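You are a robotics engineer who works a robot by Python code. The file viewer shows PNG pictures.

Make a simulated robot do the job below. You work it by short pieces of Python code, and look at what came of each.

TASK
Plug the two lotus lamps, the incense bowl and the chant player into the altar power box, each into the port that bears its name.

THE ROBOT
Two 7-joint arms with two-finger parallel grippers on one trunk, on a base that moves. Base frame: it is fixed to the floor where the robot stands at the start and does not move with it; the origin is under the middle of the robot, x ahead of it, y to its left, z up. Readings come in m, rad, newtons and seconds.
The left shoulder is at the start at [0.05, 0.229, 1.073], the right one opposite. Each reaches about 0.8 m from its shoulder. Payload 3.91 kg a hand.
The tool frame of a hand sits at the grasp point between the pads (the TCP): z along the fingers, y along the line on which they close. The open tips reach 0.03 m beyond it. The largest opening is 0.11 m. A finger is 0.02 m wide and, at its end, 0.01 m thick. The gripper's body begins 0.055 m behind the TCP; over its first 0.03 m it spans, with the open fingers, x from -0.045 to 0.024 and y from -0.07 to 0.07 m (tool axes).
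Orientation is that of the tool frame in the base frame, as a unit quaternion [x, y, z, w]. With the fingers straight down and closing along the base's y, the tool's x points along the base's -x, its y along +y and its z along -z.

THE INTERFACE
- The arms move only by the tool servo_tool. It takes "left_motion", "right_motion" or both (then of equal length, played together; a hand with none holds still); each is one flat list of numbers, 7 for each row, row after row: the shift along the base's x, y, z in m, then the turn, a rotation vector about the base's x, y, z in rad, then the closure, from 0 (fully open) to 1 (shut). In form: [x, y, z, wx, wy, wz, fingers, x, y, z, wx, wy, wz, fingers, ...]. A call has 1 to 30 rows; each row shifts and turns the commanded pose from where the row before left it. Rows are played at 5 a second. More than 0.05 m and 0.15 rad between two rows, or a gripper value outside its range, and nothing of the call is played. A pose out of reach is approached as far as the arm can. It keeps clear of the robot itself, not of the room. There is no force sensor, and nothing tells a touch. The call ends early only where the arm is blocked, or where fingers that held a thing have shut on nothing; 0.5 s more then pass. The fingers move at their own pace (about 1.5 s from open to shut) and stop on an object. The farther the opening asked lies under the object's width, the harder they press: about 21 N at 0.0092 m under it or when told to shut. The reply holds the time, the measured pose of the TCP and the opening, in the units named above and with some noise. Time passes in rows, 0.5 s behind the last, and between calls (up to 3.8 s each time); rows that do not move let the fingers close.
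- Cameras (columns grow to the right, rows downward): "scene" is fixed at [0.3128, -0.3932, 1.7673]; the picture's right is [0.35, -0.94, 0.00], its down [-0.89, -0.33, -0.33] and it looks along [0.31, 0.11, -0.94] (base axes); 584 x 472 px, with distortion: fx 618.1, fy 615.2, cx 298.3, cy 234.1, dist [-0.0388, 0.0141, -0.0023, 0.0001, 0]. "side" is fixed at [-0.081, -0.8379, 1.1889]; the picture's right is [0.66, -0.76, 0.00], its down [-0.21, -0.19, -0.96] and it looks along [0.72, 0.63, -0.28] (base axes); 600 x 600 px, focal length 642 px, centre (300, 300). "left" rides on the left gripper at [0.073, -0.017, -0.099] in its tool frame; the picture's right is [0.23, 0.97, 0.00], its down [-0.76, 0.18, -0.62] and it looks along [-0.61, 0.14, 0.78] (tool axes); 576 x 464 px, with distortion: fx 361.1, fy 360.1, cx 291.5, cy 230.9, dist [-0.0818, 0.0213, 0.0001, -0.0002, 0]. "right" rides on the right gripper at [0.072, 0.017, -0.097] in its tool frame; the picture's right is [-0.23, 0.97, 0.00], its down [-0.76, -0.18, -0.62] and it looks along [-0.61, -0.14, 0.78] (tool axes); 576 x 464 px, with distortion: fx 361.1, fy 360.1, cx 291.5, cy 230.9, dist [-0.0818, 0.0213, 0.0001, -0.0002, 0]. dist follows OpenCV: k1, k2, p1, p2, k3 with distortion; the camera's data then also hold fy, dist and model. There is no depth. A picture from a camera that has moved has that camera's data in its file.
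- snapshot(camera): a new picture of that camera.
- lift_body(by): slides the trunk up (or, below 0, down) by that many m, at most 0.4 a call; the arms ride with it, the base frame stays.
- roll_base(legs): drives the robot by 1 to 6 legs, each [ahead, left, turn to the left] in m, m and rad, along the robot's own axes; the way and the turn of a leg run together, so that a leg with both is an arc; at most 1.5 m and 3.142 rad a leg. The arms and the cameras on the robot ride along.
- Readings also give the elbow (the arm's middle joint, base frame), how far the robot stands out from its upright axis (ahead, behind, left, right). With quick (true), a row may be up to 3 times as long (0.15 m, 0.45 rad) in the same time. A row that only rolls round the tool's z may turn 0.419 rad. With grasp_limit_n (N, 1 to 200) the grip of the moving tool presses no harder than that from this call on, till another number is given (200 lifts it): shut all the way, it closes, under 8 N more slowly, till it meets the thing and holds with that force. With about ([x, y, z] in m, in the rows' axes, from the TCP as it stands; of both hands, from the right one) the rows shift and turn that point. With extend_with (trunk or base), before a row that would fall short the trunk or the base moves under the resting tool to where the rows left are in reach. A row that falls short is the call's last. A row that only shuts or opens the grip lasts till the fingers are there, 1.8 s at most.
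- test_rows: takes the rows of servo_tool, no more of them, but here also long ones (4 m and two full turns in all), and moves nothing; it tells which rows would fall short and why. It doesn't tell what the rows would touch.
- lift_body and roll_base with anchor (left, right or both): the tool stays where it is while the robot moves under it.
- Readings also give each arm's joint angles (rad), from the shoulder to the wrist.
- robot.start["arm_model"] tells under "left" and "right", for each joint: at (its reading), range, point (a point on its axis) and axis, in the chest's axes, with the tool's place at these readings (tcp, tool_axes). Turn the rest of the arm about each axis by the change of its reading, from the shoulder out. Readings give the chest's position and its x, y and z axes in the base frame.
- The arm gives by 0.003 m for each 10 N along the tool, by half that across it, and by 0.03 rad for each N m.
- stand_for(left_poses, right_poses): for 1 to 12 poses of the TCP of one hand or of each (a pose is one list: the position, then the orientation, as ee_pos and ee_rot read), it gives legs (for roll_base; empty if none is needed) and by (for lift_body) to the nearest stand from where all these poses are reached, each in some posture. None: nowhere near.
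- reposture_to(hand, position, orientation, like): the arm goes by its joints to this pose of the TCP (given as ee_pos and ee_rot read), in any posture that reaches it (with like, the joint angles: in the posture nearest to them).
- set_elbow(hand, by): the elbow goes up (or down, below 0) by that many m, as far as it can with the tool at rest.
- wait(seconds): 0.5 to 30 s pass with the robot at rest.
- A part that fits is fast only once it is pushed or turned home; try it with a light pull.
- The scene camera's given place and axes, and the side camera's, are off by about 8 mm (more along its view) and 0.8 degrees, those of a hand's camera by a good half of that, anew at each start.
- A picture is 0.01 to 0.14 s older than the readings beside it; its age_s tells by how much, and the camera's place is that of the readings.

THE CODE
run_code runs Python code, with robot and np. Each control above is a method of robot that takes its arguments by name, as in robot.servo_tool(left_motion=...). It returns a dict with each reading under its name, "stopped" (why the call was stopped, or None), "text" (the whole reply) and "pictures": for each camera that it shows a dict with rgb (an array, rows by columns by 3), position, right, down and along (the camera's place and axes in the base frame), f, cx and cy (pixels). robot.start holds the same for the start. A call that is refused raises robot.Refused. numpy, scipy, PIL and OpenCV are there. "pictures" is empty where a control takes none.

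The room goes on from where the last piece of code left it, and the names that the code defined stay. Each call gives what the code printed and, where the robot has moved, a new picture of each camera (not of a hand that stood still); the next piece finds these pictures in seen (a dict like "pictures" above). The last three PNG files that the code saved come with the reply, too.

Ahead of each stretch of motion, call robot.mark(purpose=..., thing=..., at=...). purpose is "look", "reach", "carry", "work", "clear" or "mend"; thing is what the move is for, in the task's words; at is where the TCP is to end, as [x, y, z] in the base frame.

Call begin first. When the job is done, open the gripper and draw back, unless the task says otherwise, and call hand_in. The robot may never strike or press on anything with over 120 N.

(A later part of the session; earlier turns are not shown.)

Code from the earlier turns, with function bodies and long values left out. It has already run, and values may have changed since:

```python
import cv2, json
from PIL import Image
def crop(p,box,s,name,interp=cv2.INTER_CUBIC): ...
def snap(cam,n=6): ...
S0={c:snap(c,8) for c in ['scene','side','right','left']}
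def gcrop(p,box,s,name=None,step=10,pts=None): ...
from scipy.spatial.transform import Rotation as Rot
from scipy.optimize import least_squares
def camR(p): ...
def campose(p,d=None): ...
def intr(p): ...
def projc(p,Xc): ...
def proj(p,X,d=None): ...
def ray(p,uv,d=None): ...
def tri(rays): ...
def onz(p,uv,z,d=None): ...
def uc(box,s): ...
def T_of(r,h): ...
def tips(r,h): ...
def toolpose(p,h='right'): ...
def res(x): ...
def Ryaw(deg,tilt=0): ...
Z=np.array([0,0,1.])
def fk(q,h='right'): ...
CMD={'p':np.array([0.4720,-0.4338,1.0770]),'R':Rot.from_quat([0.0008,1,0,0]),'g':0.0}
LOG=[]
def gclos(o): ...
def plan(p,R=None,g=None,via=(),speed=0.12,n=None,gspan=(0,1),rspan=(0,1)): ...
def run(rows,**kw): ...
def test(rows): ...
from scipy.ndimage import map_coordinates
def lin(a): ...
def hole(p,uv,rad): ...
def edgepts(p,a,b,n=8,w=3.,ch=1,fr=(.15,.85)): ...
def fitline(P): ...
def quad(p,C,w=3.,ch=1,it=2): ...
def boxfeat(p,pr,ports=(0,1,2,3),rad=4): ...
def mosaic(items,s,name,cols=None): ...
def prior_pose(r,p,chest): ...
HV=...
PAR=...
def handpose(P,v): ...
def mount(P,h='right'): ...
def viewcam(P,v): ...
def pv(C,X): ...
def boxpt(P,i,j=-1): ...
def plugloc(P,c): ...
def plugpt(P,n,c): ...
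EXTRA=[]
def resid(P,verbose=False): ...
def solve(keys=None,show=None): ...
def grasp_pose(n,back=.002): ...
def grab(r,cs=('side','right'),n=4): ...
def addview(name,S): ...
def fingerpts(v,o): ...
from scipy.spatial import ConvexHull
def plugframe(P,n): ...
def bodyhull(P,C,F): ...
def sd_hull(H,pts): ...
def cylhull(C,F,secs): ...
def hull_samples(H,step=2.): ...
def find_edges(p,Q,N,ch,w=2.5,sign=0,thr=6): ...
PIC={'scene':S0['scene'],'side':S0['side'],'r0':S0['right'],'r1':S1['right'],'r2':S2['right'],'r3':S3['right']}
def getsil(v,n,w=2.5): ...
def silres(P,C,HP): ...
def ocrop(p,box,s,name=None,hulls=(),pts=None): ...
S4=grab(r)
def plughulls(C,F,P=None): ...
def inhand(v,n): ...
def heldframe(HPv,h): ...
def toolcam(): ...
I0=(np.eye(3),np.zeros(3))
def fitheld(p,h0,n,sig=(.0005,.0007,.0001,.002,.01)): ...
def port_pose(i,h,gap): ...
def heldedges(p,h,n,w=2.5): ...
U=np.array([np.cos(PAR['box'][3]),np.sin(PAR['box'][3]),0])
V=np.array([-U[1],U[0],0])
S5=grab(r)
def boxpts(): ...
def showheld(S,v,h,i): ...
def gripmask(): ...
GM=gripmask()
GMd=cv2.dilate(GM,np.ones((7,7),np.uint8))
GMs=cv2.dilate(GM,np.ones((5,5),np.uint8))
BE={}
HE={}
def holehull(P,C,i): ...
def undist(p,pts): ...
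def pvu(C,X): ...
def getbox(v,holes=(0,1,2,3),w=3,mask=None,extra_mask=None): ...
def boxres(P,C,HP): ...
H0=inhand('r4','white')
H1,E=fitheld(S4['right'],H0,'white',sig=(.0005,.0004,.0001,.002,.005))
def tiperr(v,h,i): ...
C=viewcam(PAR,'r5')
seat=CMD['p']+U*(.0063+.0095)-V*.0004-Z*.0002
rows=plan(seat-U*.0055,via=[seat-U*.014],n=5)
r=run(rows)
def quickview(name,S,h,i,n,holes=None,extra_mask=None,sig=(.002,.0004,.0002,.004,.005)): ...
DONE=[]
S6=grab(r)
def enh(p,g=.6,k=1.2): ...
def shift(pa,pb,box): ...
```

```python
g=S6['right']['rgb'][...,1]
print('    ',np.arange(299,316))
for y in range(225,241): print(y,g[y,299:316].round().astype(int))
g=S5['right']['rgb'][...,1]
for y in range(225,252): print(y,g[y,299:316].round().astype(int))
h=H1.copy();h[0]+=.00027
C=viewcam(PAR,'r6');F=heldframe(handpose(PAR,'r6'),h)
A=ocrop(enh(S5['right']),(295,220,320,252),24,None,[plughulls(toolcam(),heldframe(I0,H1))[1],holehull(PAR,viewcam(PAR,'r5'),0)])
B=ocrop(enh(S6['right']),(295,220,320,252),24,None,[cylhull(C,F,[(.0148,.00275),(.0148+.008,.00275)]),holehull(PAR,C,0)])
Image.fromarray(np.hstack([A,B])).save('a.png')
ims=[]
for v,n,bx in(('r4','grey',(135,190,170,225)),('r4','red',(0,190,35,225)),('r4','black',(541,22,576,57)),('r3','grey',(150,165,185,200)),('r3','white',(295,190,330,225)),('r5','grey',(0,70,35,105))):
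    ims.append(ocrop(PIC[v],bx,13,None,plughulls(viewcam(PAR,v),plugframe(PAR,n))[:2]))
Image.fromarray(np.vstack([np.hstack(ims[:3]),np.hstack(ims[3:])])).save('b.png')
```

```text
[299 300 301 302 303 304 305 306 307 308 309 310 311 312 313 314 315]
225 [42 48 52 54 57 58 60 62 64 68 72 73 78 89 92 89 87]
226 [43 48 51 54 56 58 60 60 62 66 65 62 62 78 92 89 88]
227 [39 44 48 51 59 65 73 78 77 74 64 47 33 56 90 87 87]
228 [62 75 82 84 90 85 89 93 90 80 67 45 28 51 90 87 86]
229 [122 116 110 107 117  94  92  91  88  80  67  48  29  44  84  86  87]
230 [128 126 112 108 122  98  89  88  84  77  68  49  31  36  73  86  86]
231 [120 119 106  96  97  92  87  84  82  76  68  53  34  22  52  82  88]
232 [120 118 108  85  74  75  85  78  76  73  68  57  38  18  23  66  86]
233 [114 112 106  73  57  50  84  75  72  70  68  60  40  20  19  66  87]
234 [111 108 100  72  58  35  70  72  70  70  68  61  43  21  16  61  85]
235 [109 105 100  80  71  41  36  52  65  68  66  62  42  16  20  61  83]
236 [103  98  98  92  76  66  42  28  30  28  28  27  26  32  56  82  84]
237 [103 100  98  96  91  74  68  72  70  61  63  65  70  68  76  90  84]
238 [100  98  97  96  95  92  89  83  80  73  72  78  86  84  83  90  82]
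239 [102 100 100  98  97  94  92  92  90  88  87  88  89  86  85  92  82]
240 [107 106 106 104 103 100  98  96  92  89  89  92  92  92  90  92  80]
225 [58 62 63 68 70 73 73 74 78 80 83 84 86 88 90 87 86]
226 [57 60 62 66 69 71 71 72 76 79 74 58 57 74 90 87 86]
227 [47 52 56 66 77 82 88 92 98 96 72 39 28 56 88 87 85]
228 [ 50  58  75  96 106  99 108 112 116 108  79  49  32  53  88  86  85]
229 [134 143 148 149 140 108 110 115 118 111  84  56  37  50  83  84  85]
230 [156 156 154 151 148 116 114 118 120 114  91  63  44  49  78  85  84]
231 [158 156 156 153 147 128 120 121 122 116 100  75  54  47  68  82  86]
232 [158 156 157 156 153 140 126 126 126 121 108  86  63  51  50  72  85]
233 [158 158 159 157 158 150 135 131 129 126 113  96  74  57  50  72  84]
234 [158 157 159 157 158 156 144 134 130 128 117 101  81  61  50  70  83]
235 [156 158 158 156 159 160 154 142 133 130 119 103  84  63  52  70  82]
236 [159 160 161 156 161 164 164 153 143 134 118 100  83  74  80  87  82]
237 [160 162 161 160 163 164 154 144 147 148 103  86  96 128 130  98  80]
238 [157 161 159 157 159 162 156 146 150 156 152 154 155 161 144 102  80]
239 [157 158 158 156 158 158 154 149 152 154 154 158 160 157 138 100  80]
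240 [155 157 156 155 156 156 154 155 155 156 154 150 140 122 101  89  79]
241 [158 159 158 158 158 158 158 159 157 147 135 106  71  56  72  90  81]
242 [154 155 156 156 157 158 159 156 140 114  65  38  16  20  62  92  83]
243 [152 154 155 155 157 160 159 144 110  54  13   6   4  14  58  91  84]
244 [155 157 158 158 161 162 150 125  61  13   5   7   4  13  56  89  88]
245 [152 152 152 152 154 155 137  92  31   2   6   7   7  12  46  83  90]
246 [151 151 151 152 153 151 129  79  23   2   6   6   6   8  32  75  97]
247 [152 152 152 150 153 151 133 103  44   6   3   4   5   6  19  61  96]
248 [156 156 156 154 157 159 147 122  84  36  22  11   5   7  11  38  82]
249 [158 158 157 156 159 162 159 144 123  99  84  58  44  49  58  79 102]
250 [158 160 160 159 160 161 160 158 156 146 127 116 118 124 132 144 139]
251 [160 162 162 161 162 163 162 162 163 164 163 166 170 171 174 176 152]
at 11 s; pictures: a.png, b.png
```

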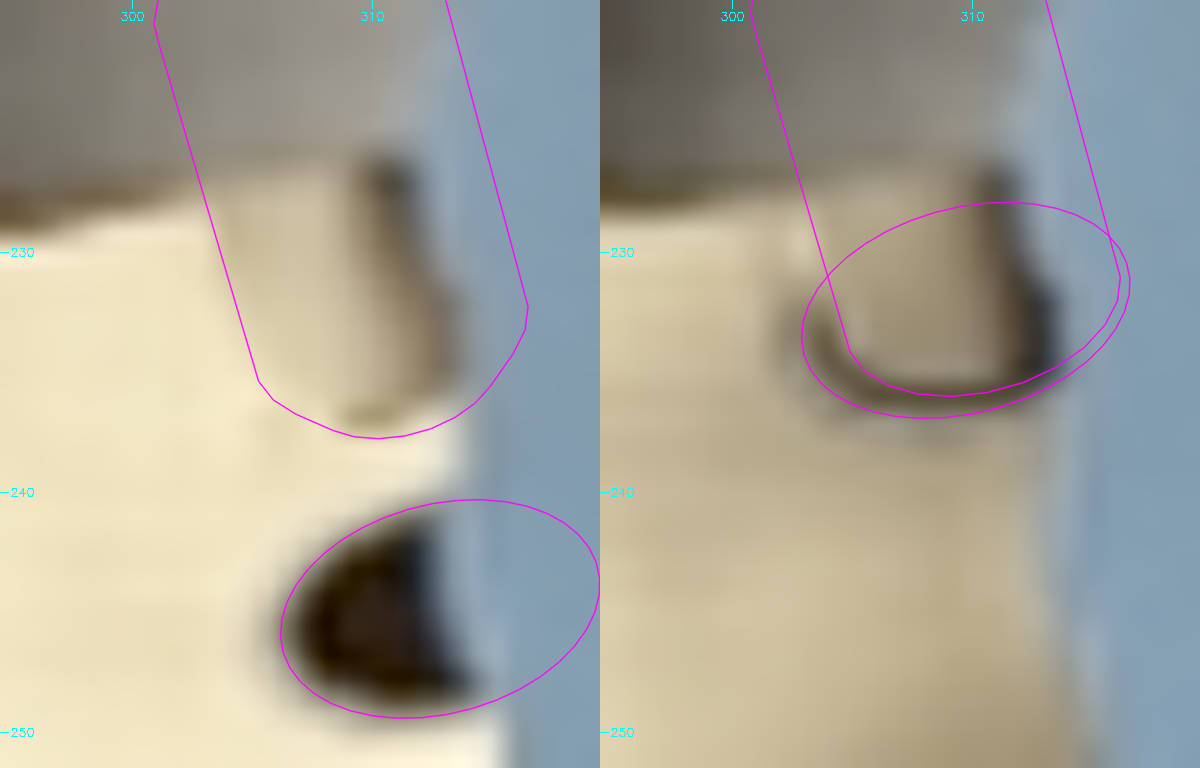

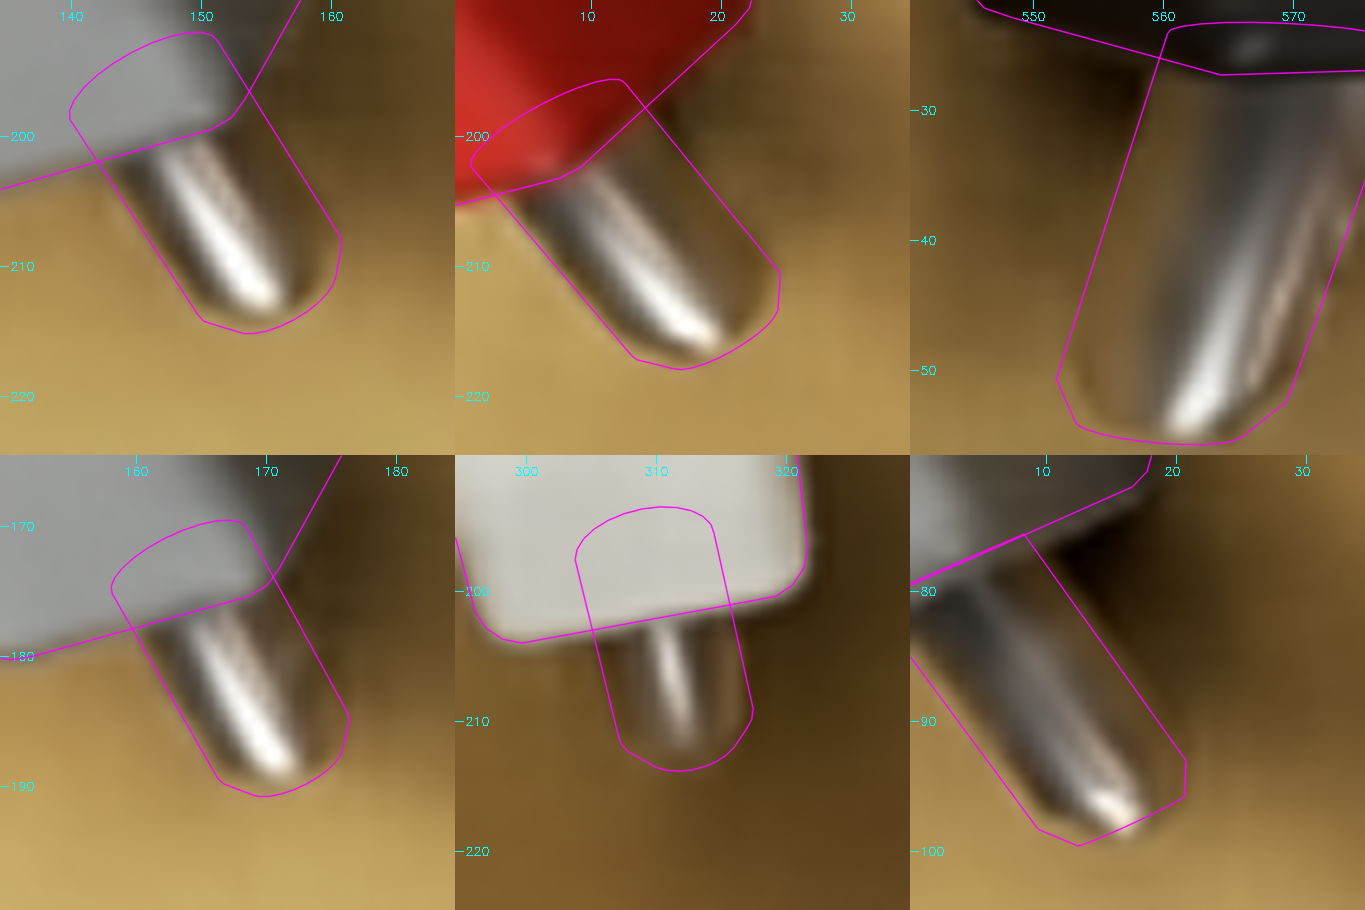

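```python
seat=seat-V*.0003+Z*.0001
r=run(plan(seat-U*.0025,n=3))
S7=grab(r);quickview('r7',S7,H1,0,'white',sig=(.002,.0004,.00002,.002,.005))
print([shift(S5['right'],S7['right'],bx) for bx in[(280,139,288,147),(279,163,303,177)]])
print([hole(S['side'],(505.4,391.2),4)[0] for S in(S0,S5,S6,S7)],[hole(S['side'],(433,363.6),4)[0] for S in(S0,S5,S6,S7)])
```

```text
stopped None t 11.9 
 cmd [ 0.6876 -0.3599  0.8641] ee [0.6864, -0.3582, 0.8643] fk(chest) [ 0.5392 -0.2786 -0.2096] chest [0.1462, -0.0812, 1.0746] [-0.293, 0.21] 
 rot err ee [0.0024 0.0038 0.0016] fk [0.0023 0.0049 0.0009] open 0.0122 q [-1.089, 2.555, 0.67, 1.396, -1.004, 1.096, -2.475] elbow [0.4381, -0.4704, 1.1811] 
 cmd-fk [ 0.1484 -0.0813  1.0737]
view corr [-0.5   0.29 -0.    1.55  1.81  0.16] rms 0.32 119
actual-cmd uvz [-2.87  0.53  0.19]
held [-1.5   0.33 25.59 -4.27 38.3 ] 22 1.23
tip-hole (u,v,z) mm [3.23 0.34 0.01] axis dev (v,z) 0.0122 -0.0021
tip-hole (u,v,z) mm [3.1  1.37 0.01] axis dev (v,z) 0.0395 -0.0023
[array([-0.08, -0.36]), array([-0.06, -0.5 ])]
[array([505.377 , 391.2306]), array([505.3706, 391.233 ]), array([505.3717, 391.2297]), array([505.3717, 391.2326])] [array([432.962 , 363.5725]), array([432.9353, 363.5478]), array([432.9346, 363.5443]), array([432.9419, 363.5606])]
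at 12 s; pictures: scene, side, a.png, b.png, c.png
```

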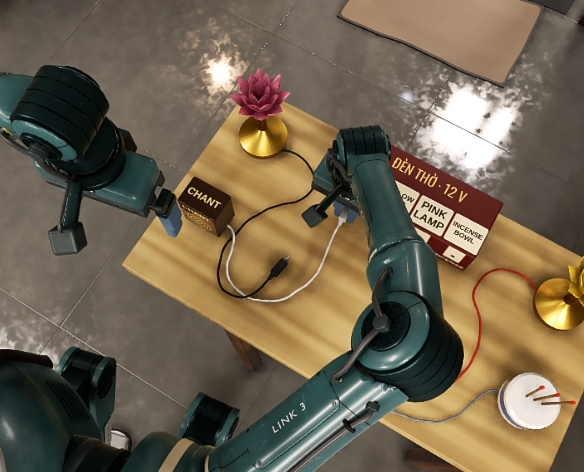

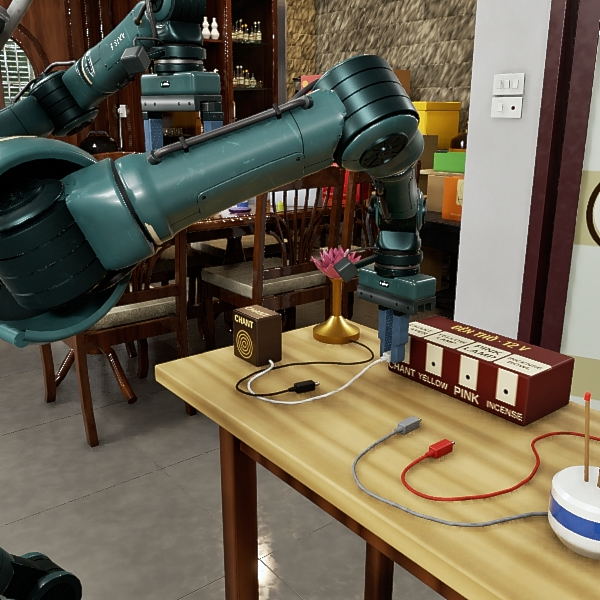

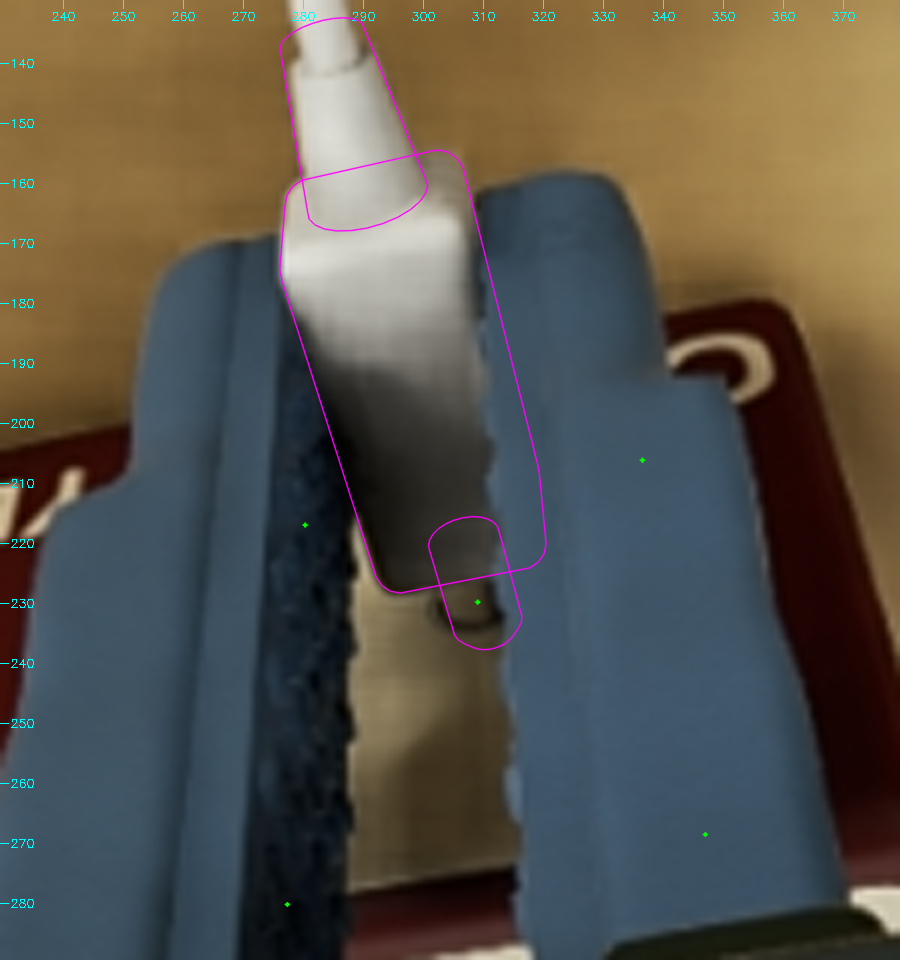

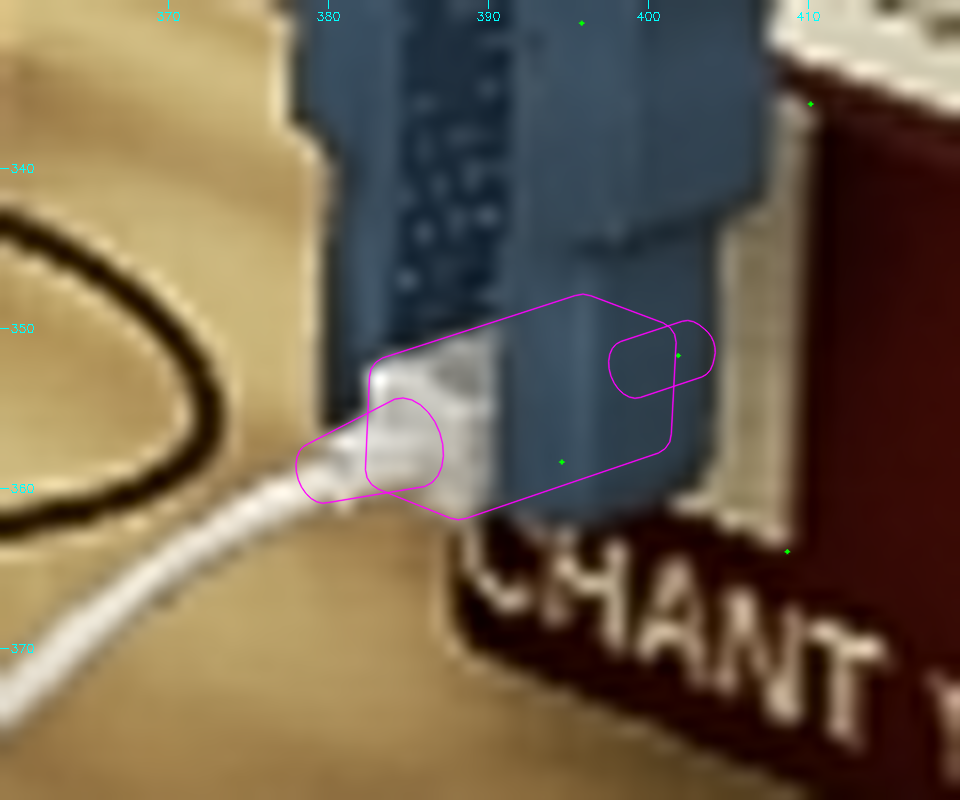

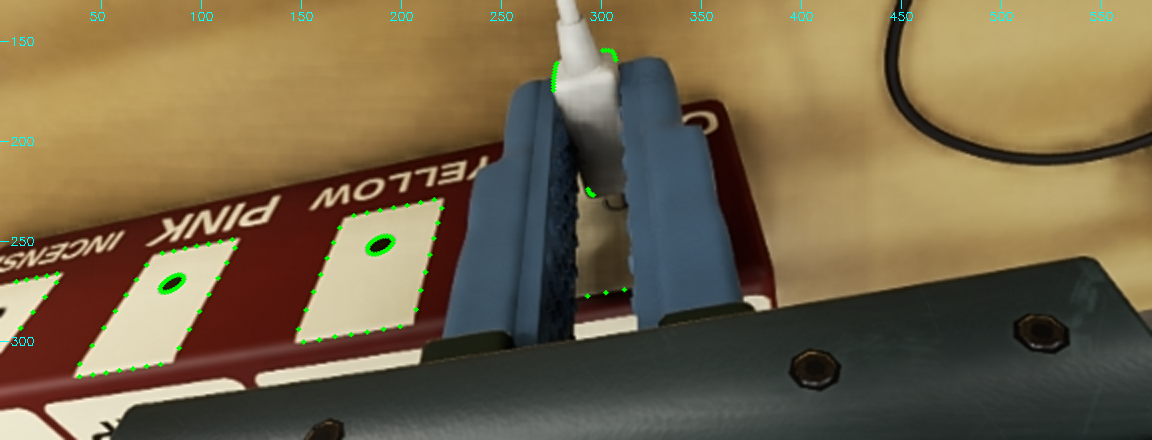

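```python
r=run(plan(CMD['p']+U*.009,n=5))
S8=grab(r);quickview('r8',S8,H1,0,'white',sig=(.002,.0004,.00002,.002,.005))
def status(Sa,Sb):
    print('plug shift px',[shift(Sa['right'],Sb['right'],bx) for bx in[(280,139,288,147),(279,163,303,177)]])
    print('box shift px',shift(S0['side'],Sb['side'],(500,350,572,420)))
status(S5,S8)
mosaic([(enh(S['right'],.5,1.3),(280,195,325,250)) for S in(S7,S8)],14,'c.png')
```

```text
stopped None t 13.1 
 cmd [ 0.6964 -0.3616  0.8641] ee [0.6914, -0.3595, 0.8635] fk(chest) [ 0.5453 -0.2786 -0.2103] chest [0.1455, -0.0803, 1.0738] [-0.293, 0.21] 
 rot err ee [0.0011 0.0119 0.0016] fk [0.0025 0.0145 0.002 ] open 0.0122 q [-1.122, 2.559, 0.707, 1.351, -1.012, 1.129, -2.489] elbow [0.442, -0.4712, 1.175] 
 cmd-fk [ 0.1511 -0.083   1.0744]
view corr [-0.27 -0.1   0.65  0.36 -0.54 -0.28] rms 0.29 114
actual-cmd uvz [-5.67  0.69  0.28]
held [-1.74 -0.06 25.58 -4.74 11.46] 21 0.61
tip-hole (u,v,z) mm [ 9.27  0.41 -0.06] axis dev (v,z) 0.0122 -0.008
tip-hole (u,v,z) mm [ 9.4   0.41 -0.05] axis dev (v,z) 0.0126 -0.0078
plug shift px [array([ 0.  , -0.47]), array([-0.05, -0.35])]
box shift px [0.01 0.01]
at 13 s; pictures: scene, right, side, a.png, b.png, c.png
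```

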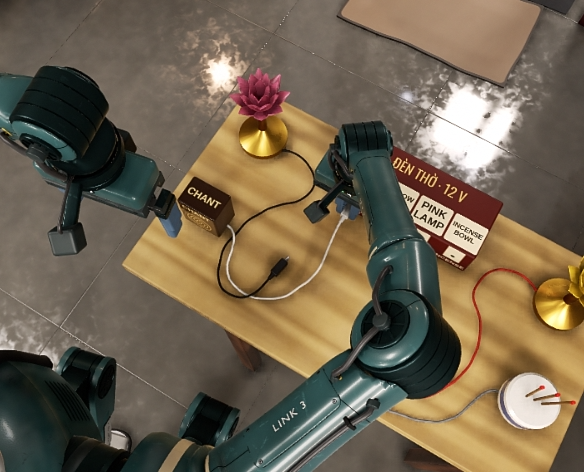

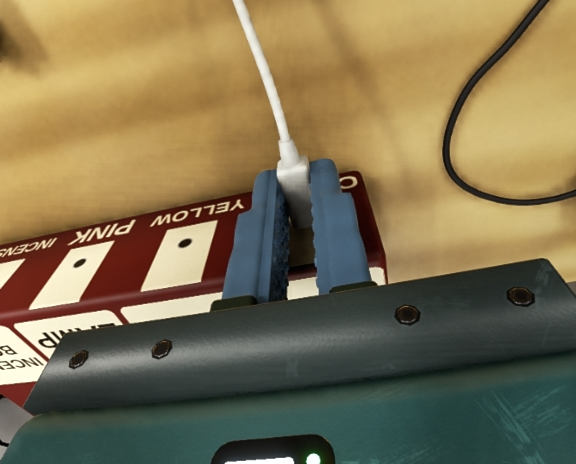

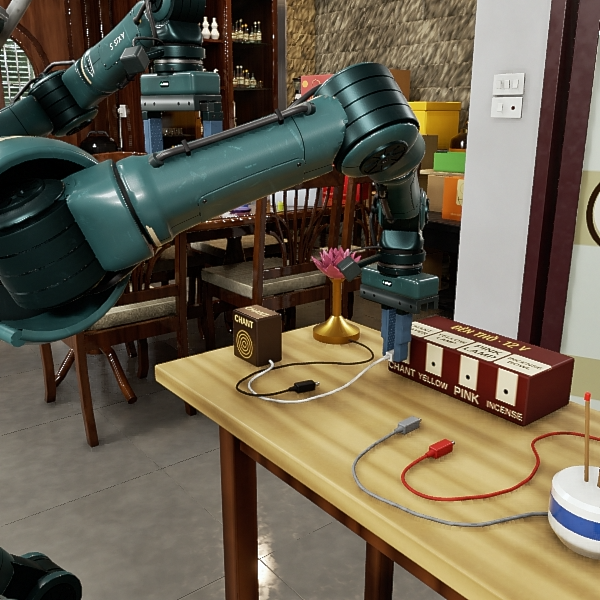

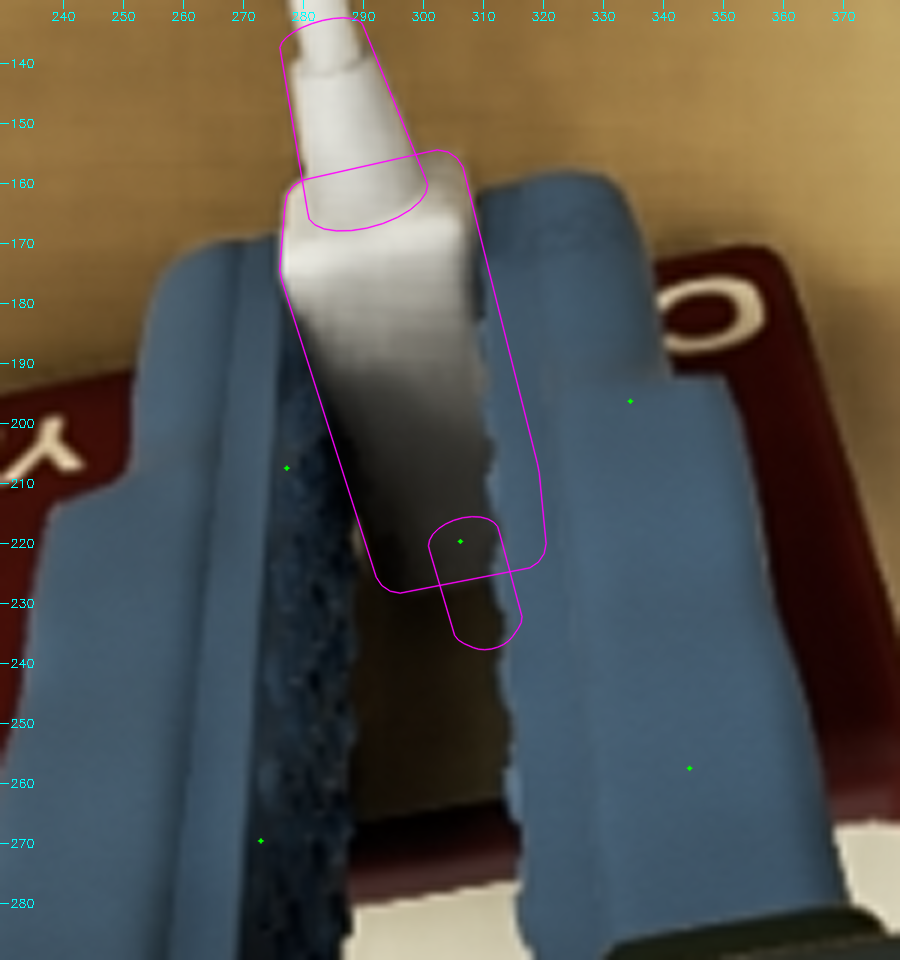

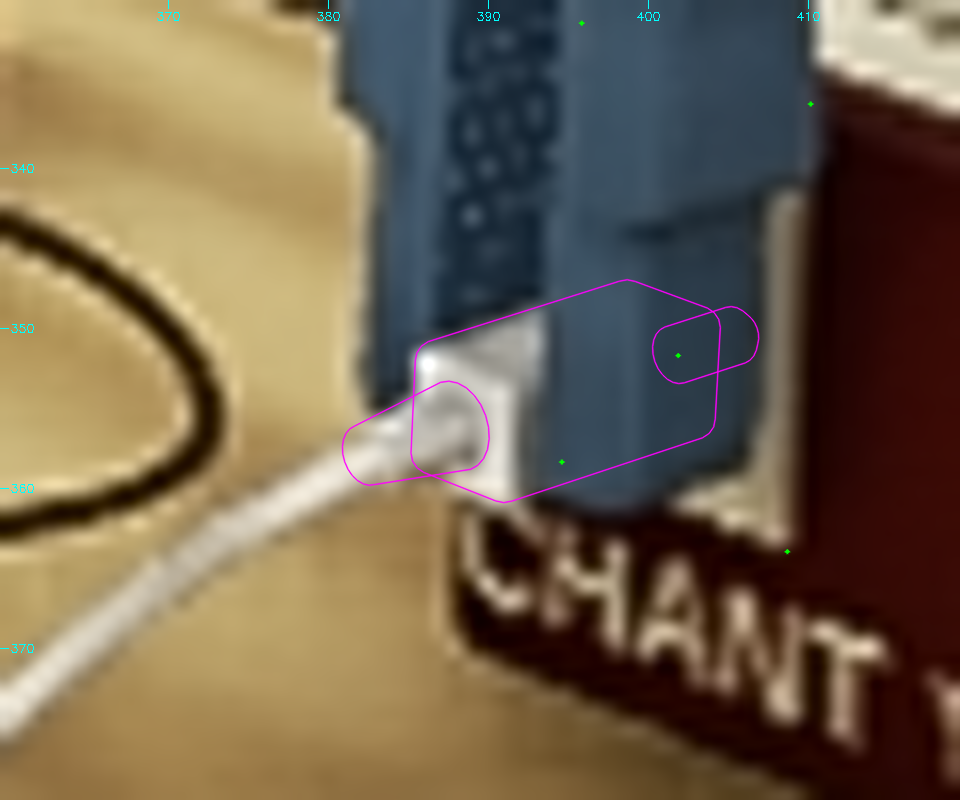

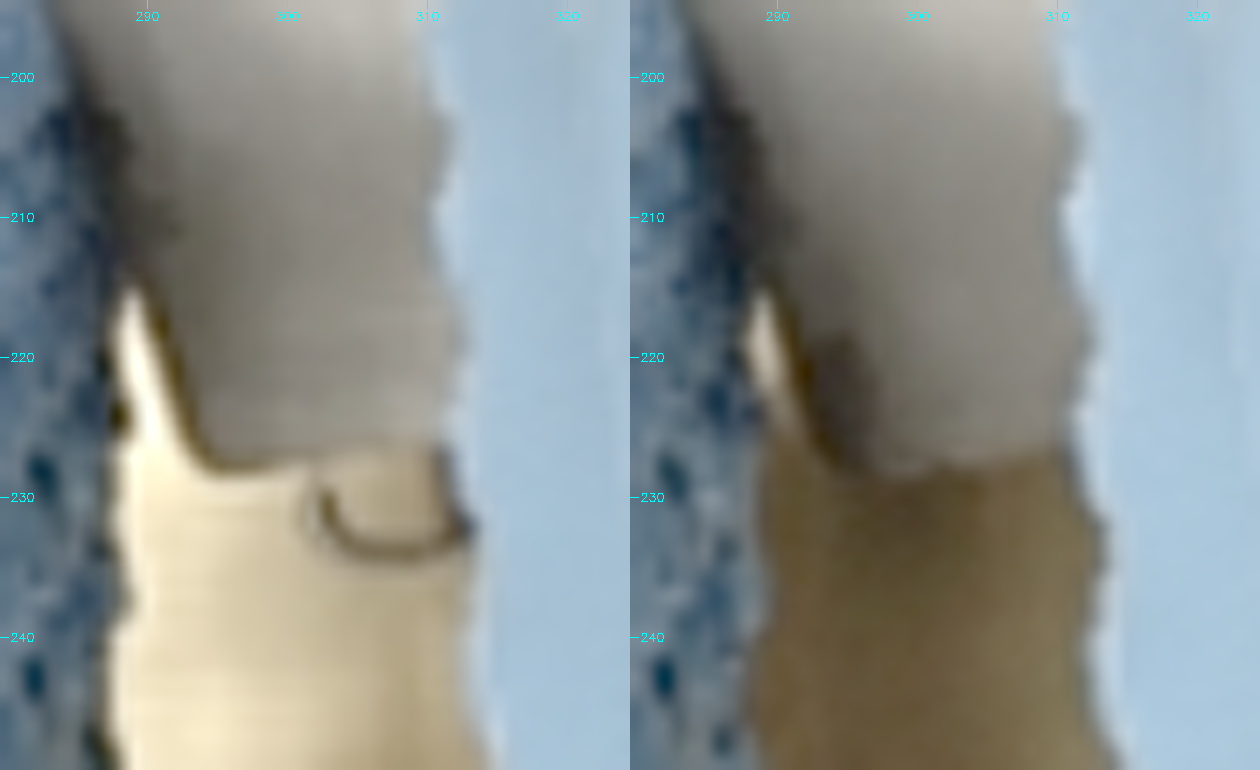

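```python
r=run(plan(CMD['p']+U*.002,n=2))
S9=grab(r);quickview('r9',S9,H1,0,'white',sig=(.002,.0004,.00002,.002,.005));status(S5,S9)
print(r['text'])
import os
for f in('a.png','b.png','c.png'): os.remove(f)
```

```text
stopped None t 14.0 
 cmd [ 0.6984 -0.3619  0.8641] ee [0.6917, -0.3595, 0.8637] fk(chest) [ 0.5461 -0.2795 -0.2103] chest [0.1451, -0.0801, 1.0737] [-0.293, 0.21] 
 rot err ee [0.0038 0.0197 0.0036] fk [0.005  0.0211 0.0018] open 0.0122 q [-1.127, 2.56, 0.71, 1.339, -1.005, 1.138, -2.499] elbow [0.4422, -0.4691, 1.1744] 
 cmd-fk [ 0.1523 -0.0824  1.0744]
view corr [-0.37  0.1   0.67 -0.08 -0.3  -0.1 ] rms 0.27 114
actual-cmd uvz [-7.35  0.62  0.37]
held [-1.9  -0.11 25.59 -4.6  10.43] 19 0.64
tip-hole (u,v,z) mm [ 9.39  0.41 -0.17] axis dev (v,z) 0.0138 -0.016
tip-hole (u,v,z) mm [ 9.67  0.33 -0.17] axis dev (v,z) 0.0132 -0.016
plug shift px [array([ 0.08, -0.55]), array([ 0.05, -0.38])]
box shift px [0.   0.02]
clock: 14.0
left_ee_pos: [0.494, -0.1342, 1.1303]
left_ee_rot: [-0.001, 1.0, 0.0, 0.001]
left_opening: 0.1101
left_joint angles: [1.953, 0.033, -1.192, 1.473, -1.197, 1.97, -1.55]
left_elbow: [0.4824, 0.1394, 1.1924]
right_ee_pos: [0.6917, -0.3595, 0.8637]
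right_ee_rot: [0.091, 0.996, 0.001, -0.01]
right_opening: 0.0122
right_joint angles: [-1.127, 2.56, 0.71, 1.339, -1.005, 1.138, -2.499]
right_elbow: [0.4422, -0.4691, 1.1744]
right joints allow a turn about the tool's z of: [5.411, -0.524]
trunk travel left (down, up): [-0.293, 0.21]
robot x, y, heading: [0.1488, -0.0804, 0.001]
stands out: [0.595, 0.295, 0.295, 0.461]
chest position: [0.1451, -0.0801, 1.0737]
chest axes: [[1.0, 0.0, 0.0016], [0.0, 1.0, -0.0005], [-0.0016, 0.0005, 1.0]]
at 14 s; pictures: scene, side
```

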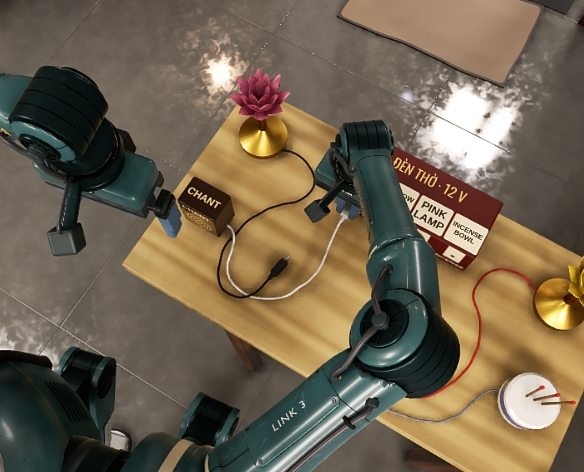

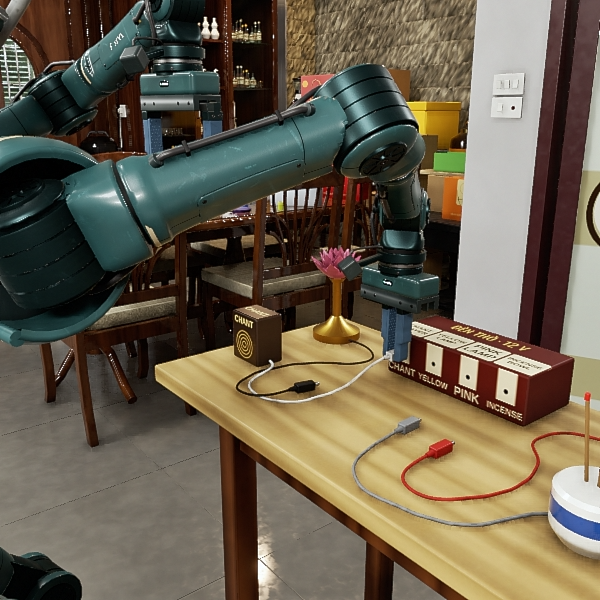

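```python
tgt=CMD['p']-U*.0084+V*.0005
robot.mark(purpose="work",thing="chant player's plug, light pull to check",at=[float(v) for v in tgt])
r=run(plan(tgt,n=4))
def clean():
    for f in('a.png','b.png','c.png'):
        if os.path.exists(f): os.remove(f)
S10=grab(r);quickview('r10',S10,H1,0,'white',sig=(.002,.0004,.00002,.002,.005));status(S5,S10)
print([(l[1]['chest position'],l[1]['chest axes'][0][2]) for l in LOG]);clean()
```

```text
stopped None t 15.3 
 cmd [ 0.6902 -0.3599  0.8641] ee [0.6911, -0.3593, 0.8633] fk(chest) [ 0.5442 -0.2786 -0.2091] chest [0.1461, -0.0813, 1.0738] [-0.293, 0.21] 
 rot err ee [0.     0.     0.0016] fk [ 0.0021 -0.0035 -0.0006] open 0.0122 q [-1.108, 2.55, 0.7, 1.377, -1.026, 1.108, -2.471] elbow [0.4403, -0.4714, 1.1742] 
 cmd-fk [ 0.146  -0.0813  1.0732]
view corr [-0.05 -0.05  0.03  0.46 -0.01  0.31] rms 0.27 114
actual-cmd uvz [0.24 0.23 0.13]
held [-1.7  -0.04 25.58 -4.71 11.  ] 20 0.63
tip-hole (u,v,z) mm [9.14 0.49 0.16] axis dev (v,z) 0.0121 0.0058
tip-hole (u,v,z) mm [9.23 0.5  0.16] axis dev (v,z) 0.012 0.0059
plug shift px [array([ 0.11, -0.66]), array([ 0.01, -0.4 ])]
box shift px [0.   0.02]
[([0.1465, -0.0814, 1.0743], 0.0), ([0.1465, -0.0814, 1.0743], 0.0), ([0.1465, -0.0814, 1.0743], 0.0), ([0.1466, -0.0813, 1.0746], 0.0), ([0.1463, -0.0813, 1.0746], 0.0003), ([0.1462, -0.0812, 1.0746], 0.0004), ([0.1455, -0.0803, 1.0738], 0.0011), ([0.1451, -0.0801, 1.0737], 0.0016), ([0.1461, -0.0813, 1.0738], -0.0003)]
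at 15 s; pictures: scene, side
```

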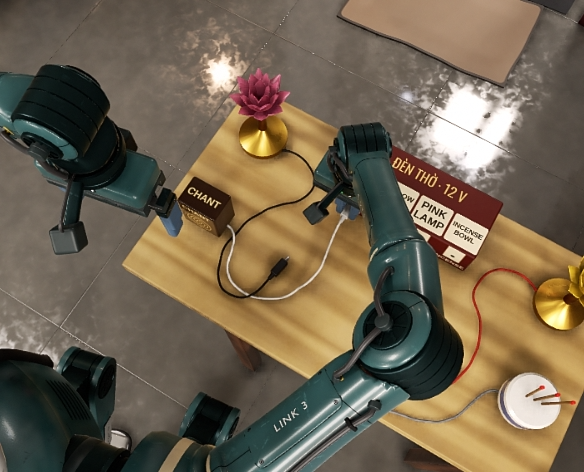

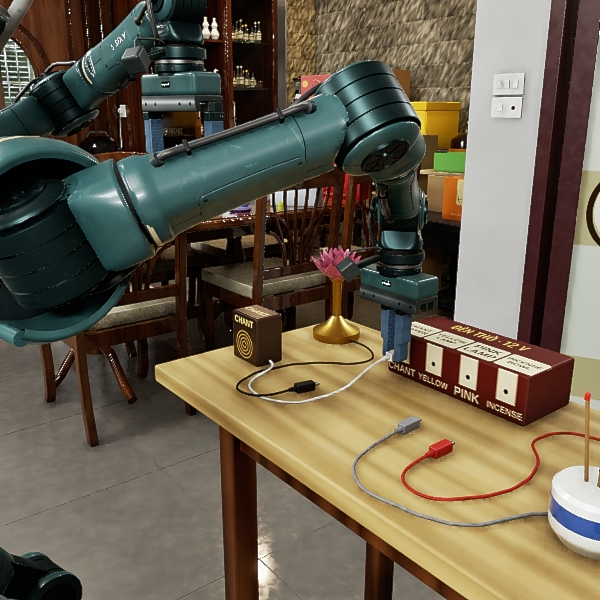

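```python
print('grey/red/black moved px',[shift(S0['side'],S10['side'],bx) for bx in[(392,412,424,438),(425,435,457,462),(290,376,321,397)]])
DONE.append(0)
up=CMD['p']+Z*.03-U*.008
robot.mark(purpose="clear",thing="chant player's plug",at=[float(v) for v in up])
CMD['g']=gclos(.032)
rows=[0,0,0,0,0,0,CMD['g']]+plan(up,via=[CMD['p']+Z*.02],n=4)
r=run(rows);S11=grab(r)
gp,gy=grasp_pose('grey')
robot.mark(purpose="reach",thing="incense bowl's plug",at=[float(v) for v in gp+Z*.0015])
r=run(plan(gp+Z*.02,Ryaw(gy),via=[up-U*.05+Z*.015,gp+Z*.06],speed=.1))
S12=grab(r);addview('r12',S12);PIC['r12']=S12['right']
Fs=(Rot.from_euler('z',PAR['box'][3]).as_matrix(),boxpt(PAR,0)-U*PAR['dim'][0]/2)
Cs=viewcam(PAR,'side')
ocrop(S12['side'],(365,330,425,375),16,'a.png',plughulls(Cs,Fs)[:1])
ocrop(S12['right'],(100,100,400,260),4,'b.png',[bodyhull(PAR,viewcam(PAR,'r12'),plugframe(PAR,n)) for n in('grey','red')])
gcrop(enh(S11['right']),(230,100,380,260),6,'c.png')
```

```text
grey/red/black moved px [array([0.02, 0.  ]), array([-0.02, -0.01]), array([ 0.18, -0.18])]
stopped None t 17.1 
 cmd [ 0.6824 -0.3584  0.8941] ee [0.6822, -0.3588, 0.8947] fk(chest) [ 0.5364 -0.2779 -0.1787] chest [0.1456, -0.0812, 1.0738] [-0.293, 0.21] 
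 rot err ee [-0.0002 -0.002   0.0016] fk [ 0.0009 -0.0038  0.0004] open 0.032 q [-1.031, 2.531, 0.7, 1.422, -1.014, 1.157, -2.459] elbow [0.4279, -0.4749, 1.1975] 
 cmd-fk [ 0.1459 -0.0806  1.0727]
stopped None t 19.2 
 cmd [ 0.5663 -0.4614  0.8493] ee [0.5661, -0.4613, 0.8492] fk(chest) [ 0.4197 -0.3808 -0.2231] chest [0.1468, -0.0799, 1.0721] [-0.293, 0.21] 
 rot err ee [ 0.      0.     -0.0017] fk [ 0.0007  0.0009 -0.0023] open 0.032 q [-0.785, 2.084, 0.436, 1.841, -1.304, 1.094, -2.501] elbow [0.3235, -0.5746, 1.1742] 
 cmd-fk [ 0.1466 -0.0806  1.0724]
at 19 s; pictures: scene, right, side, a.png, b.png, c.png
```

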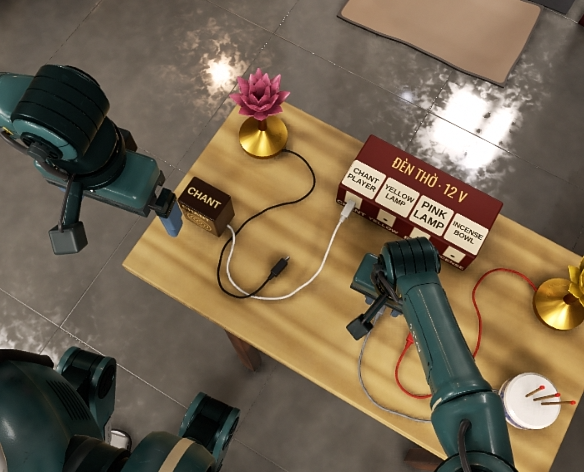

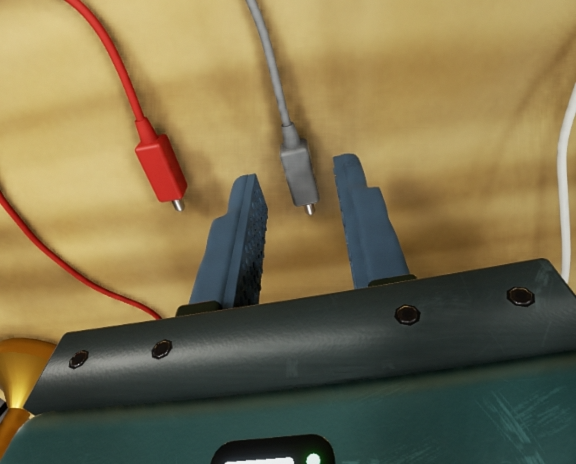

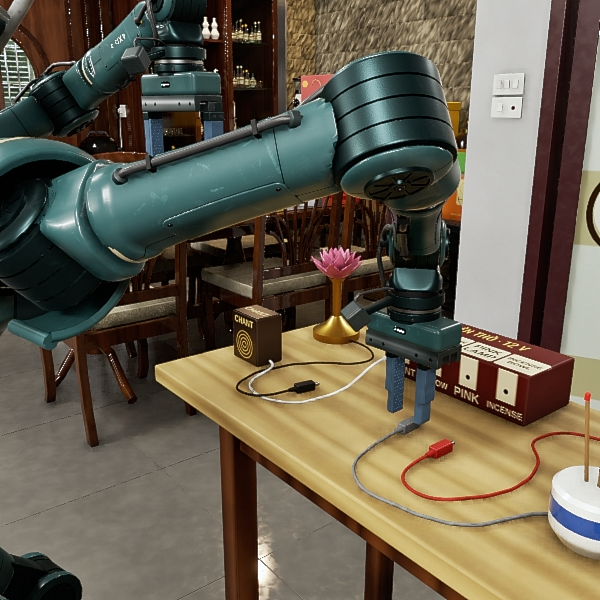

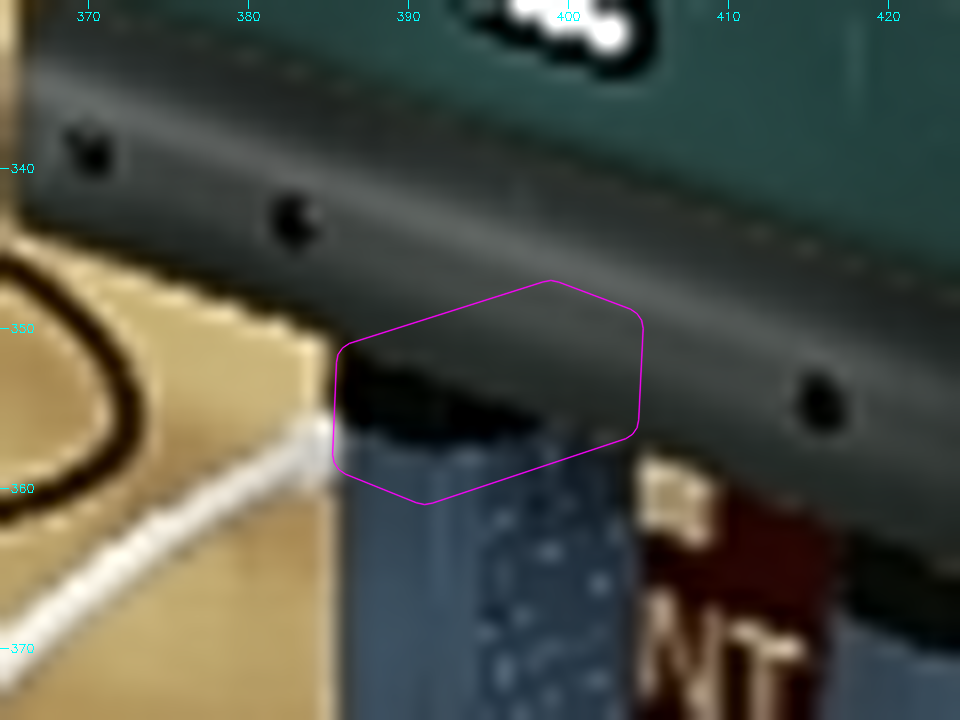

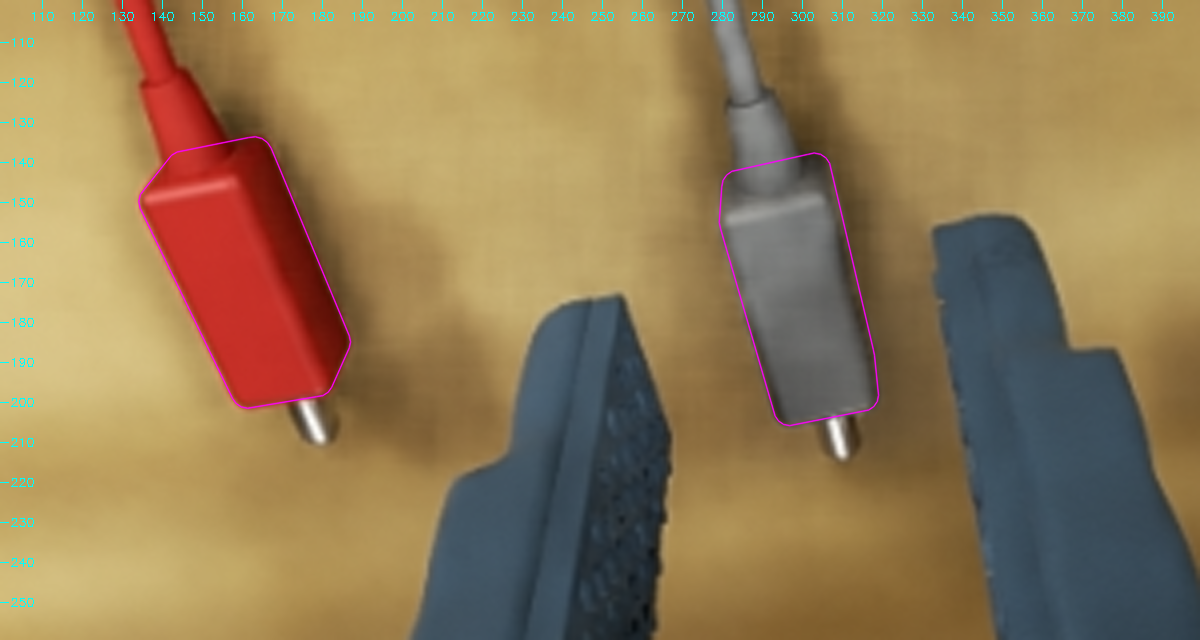

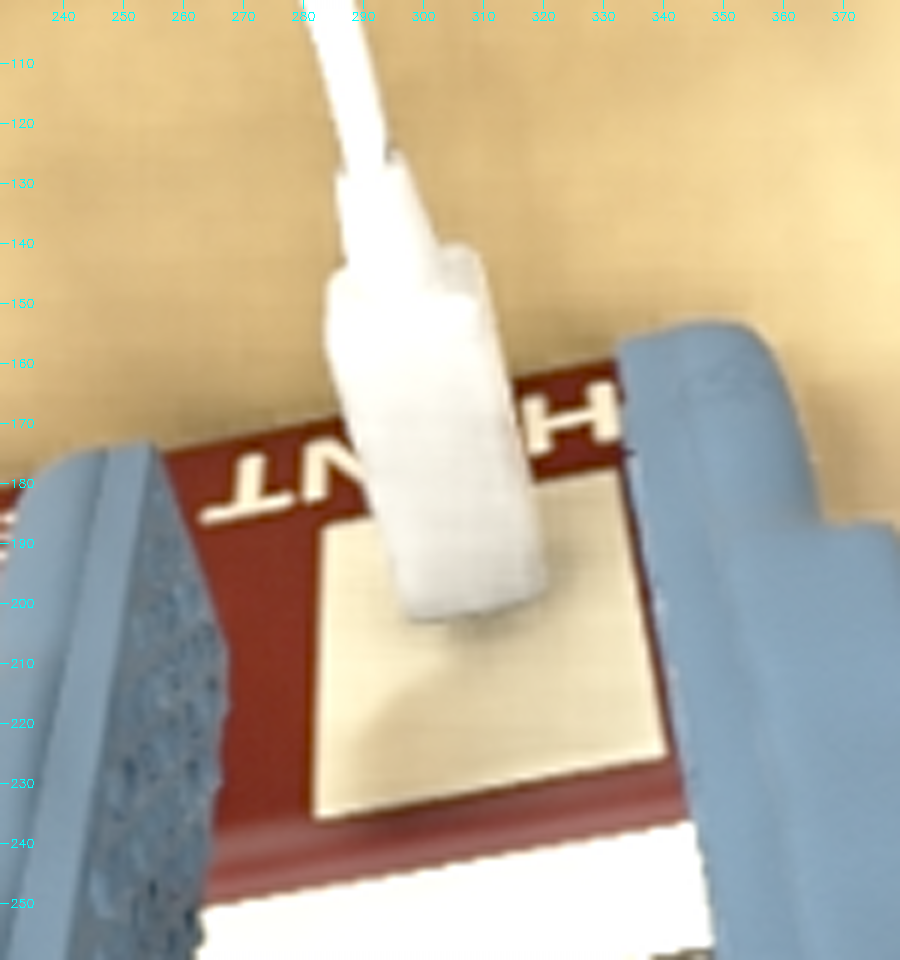

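```python
rows=plan(gp+Z*.0016,g=gclos(.028),n=4)+[0,0,0,0,0,0,1.0];CMD['g']=1.0
r=run(rows);S13=grab(r);addview('r13',S13);PIC['r13']=S13['right']
for k in('r6','r7','r8','r9','r10'): HV.pop(k);PAR.pop('v_'+k)
for v,n in(('r12','grey'),('r12','red'),('r13','red')): getsil(v,n,3)
solve(show=['v_r12','v_r13','tz','box','c_right'])
G0=inhand('r13','grey');print(G0*1000);G0[1]=0;G0[4]=0.005
G1,E=fitheld(S13['right'],G0,'grey',sig=(.0005,.0004,.0001,.002,.005))
ocrop(S13['right'],(250,135,350,255),8,'a.png',plughulls(toolcam(),heldframe(I0,G1)),E)
ocrop(S11['side'],(365,330,425,375),16,'b.png',plughulls(Cs,Fs)[:1])
ocrop(S13['side'],(375,400,435,445),16,'c.png',plughulls(Cs,heldframe(handpose(PAR,'r13'),G1))[:1],pv(Cs,fingerpts('r13',.0123)))
```

```text
stopped None t 21.0 
 cmd [ 0.5663 -0.4614  0.8309] ee [0.566, -0.4621, 0.8317] fk(chest) [ 0.4193 -0.3808 -0.2414] chest [0.1467, -0.0799, 1.0721] [-0.293, 0.21] 
 rot err ee [-0.002   0.0001 -0.0017] fk [-0.0006  0.0026 -0.0029] open 0.012 q [-0.836, 2.096, 0.431, 1.833, -1.321, 1.045, -2.492] elbow [0.3283, -0.5745, 1.169] 
 cmd-fk [ 0.1469 -0.0806  1.0723]
{'cam': 0.79, 'fing': 0.68, 'view': 0.61, 'box_side': 0.69, 'box_scene': 0.37, 'box_r1': 0.78, 'box_r2': 0.58, 'plug': 0.45, 'tips': 0.64, 'free': 0.4, 'tz': 0.79, 'x0': 0.54, 'x1': 0.37}
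c_right [ -1.78  -0.75 -12.62   0.25  -8.38   4.5 ] +- [0.26 0.69 0.88 1.54 1.39 1.4 ]
box [ 690.65 -451.79  838.52 -186.34   60.15   14.35  -15.27   28.99   -0.34] +- [0.49 0.31 1.08 1.78 0.1  0.04 0.1  0.11 0.05]
tz [799.17] +- [1.05]
v_r12 [-0.38  0.03  0.72  5.7  -0.46  2.8 ] +- [0.27 0.25 0.32 3.4  1.97 2.02]
v_r13 [ 0.19  0.   -0.07  0.14  0.31  0.57] +- [0.28 0.27 0.32 1.95 1.96 1.87]
[-2.598   0.7067 26.4303 -1.1635 -0.6231]
held [-2.55  0.05 26.44 -0.92 14.9 ] 25 0.79
at 21 s; pictures: scene, right, side, a.png, b.png, c.png
```

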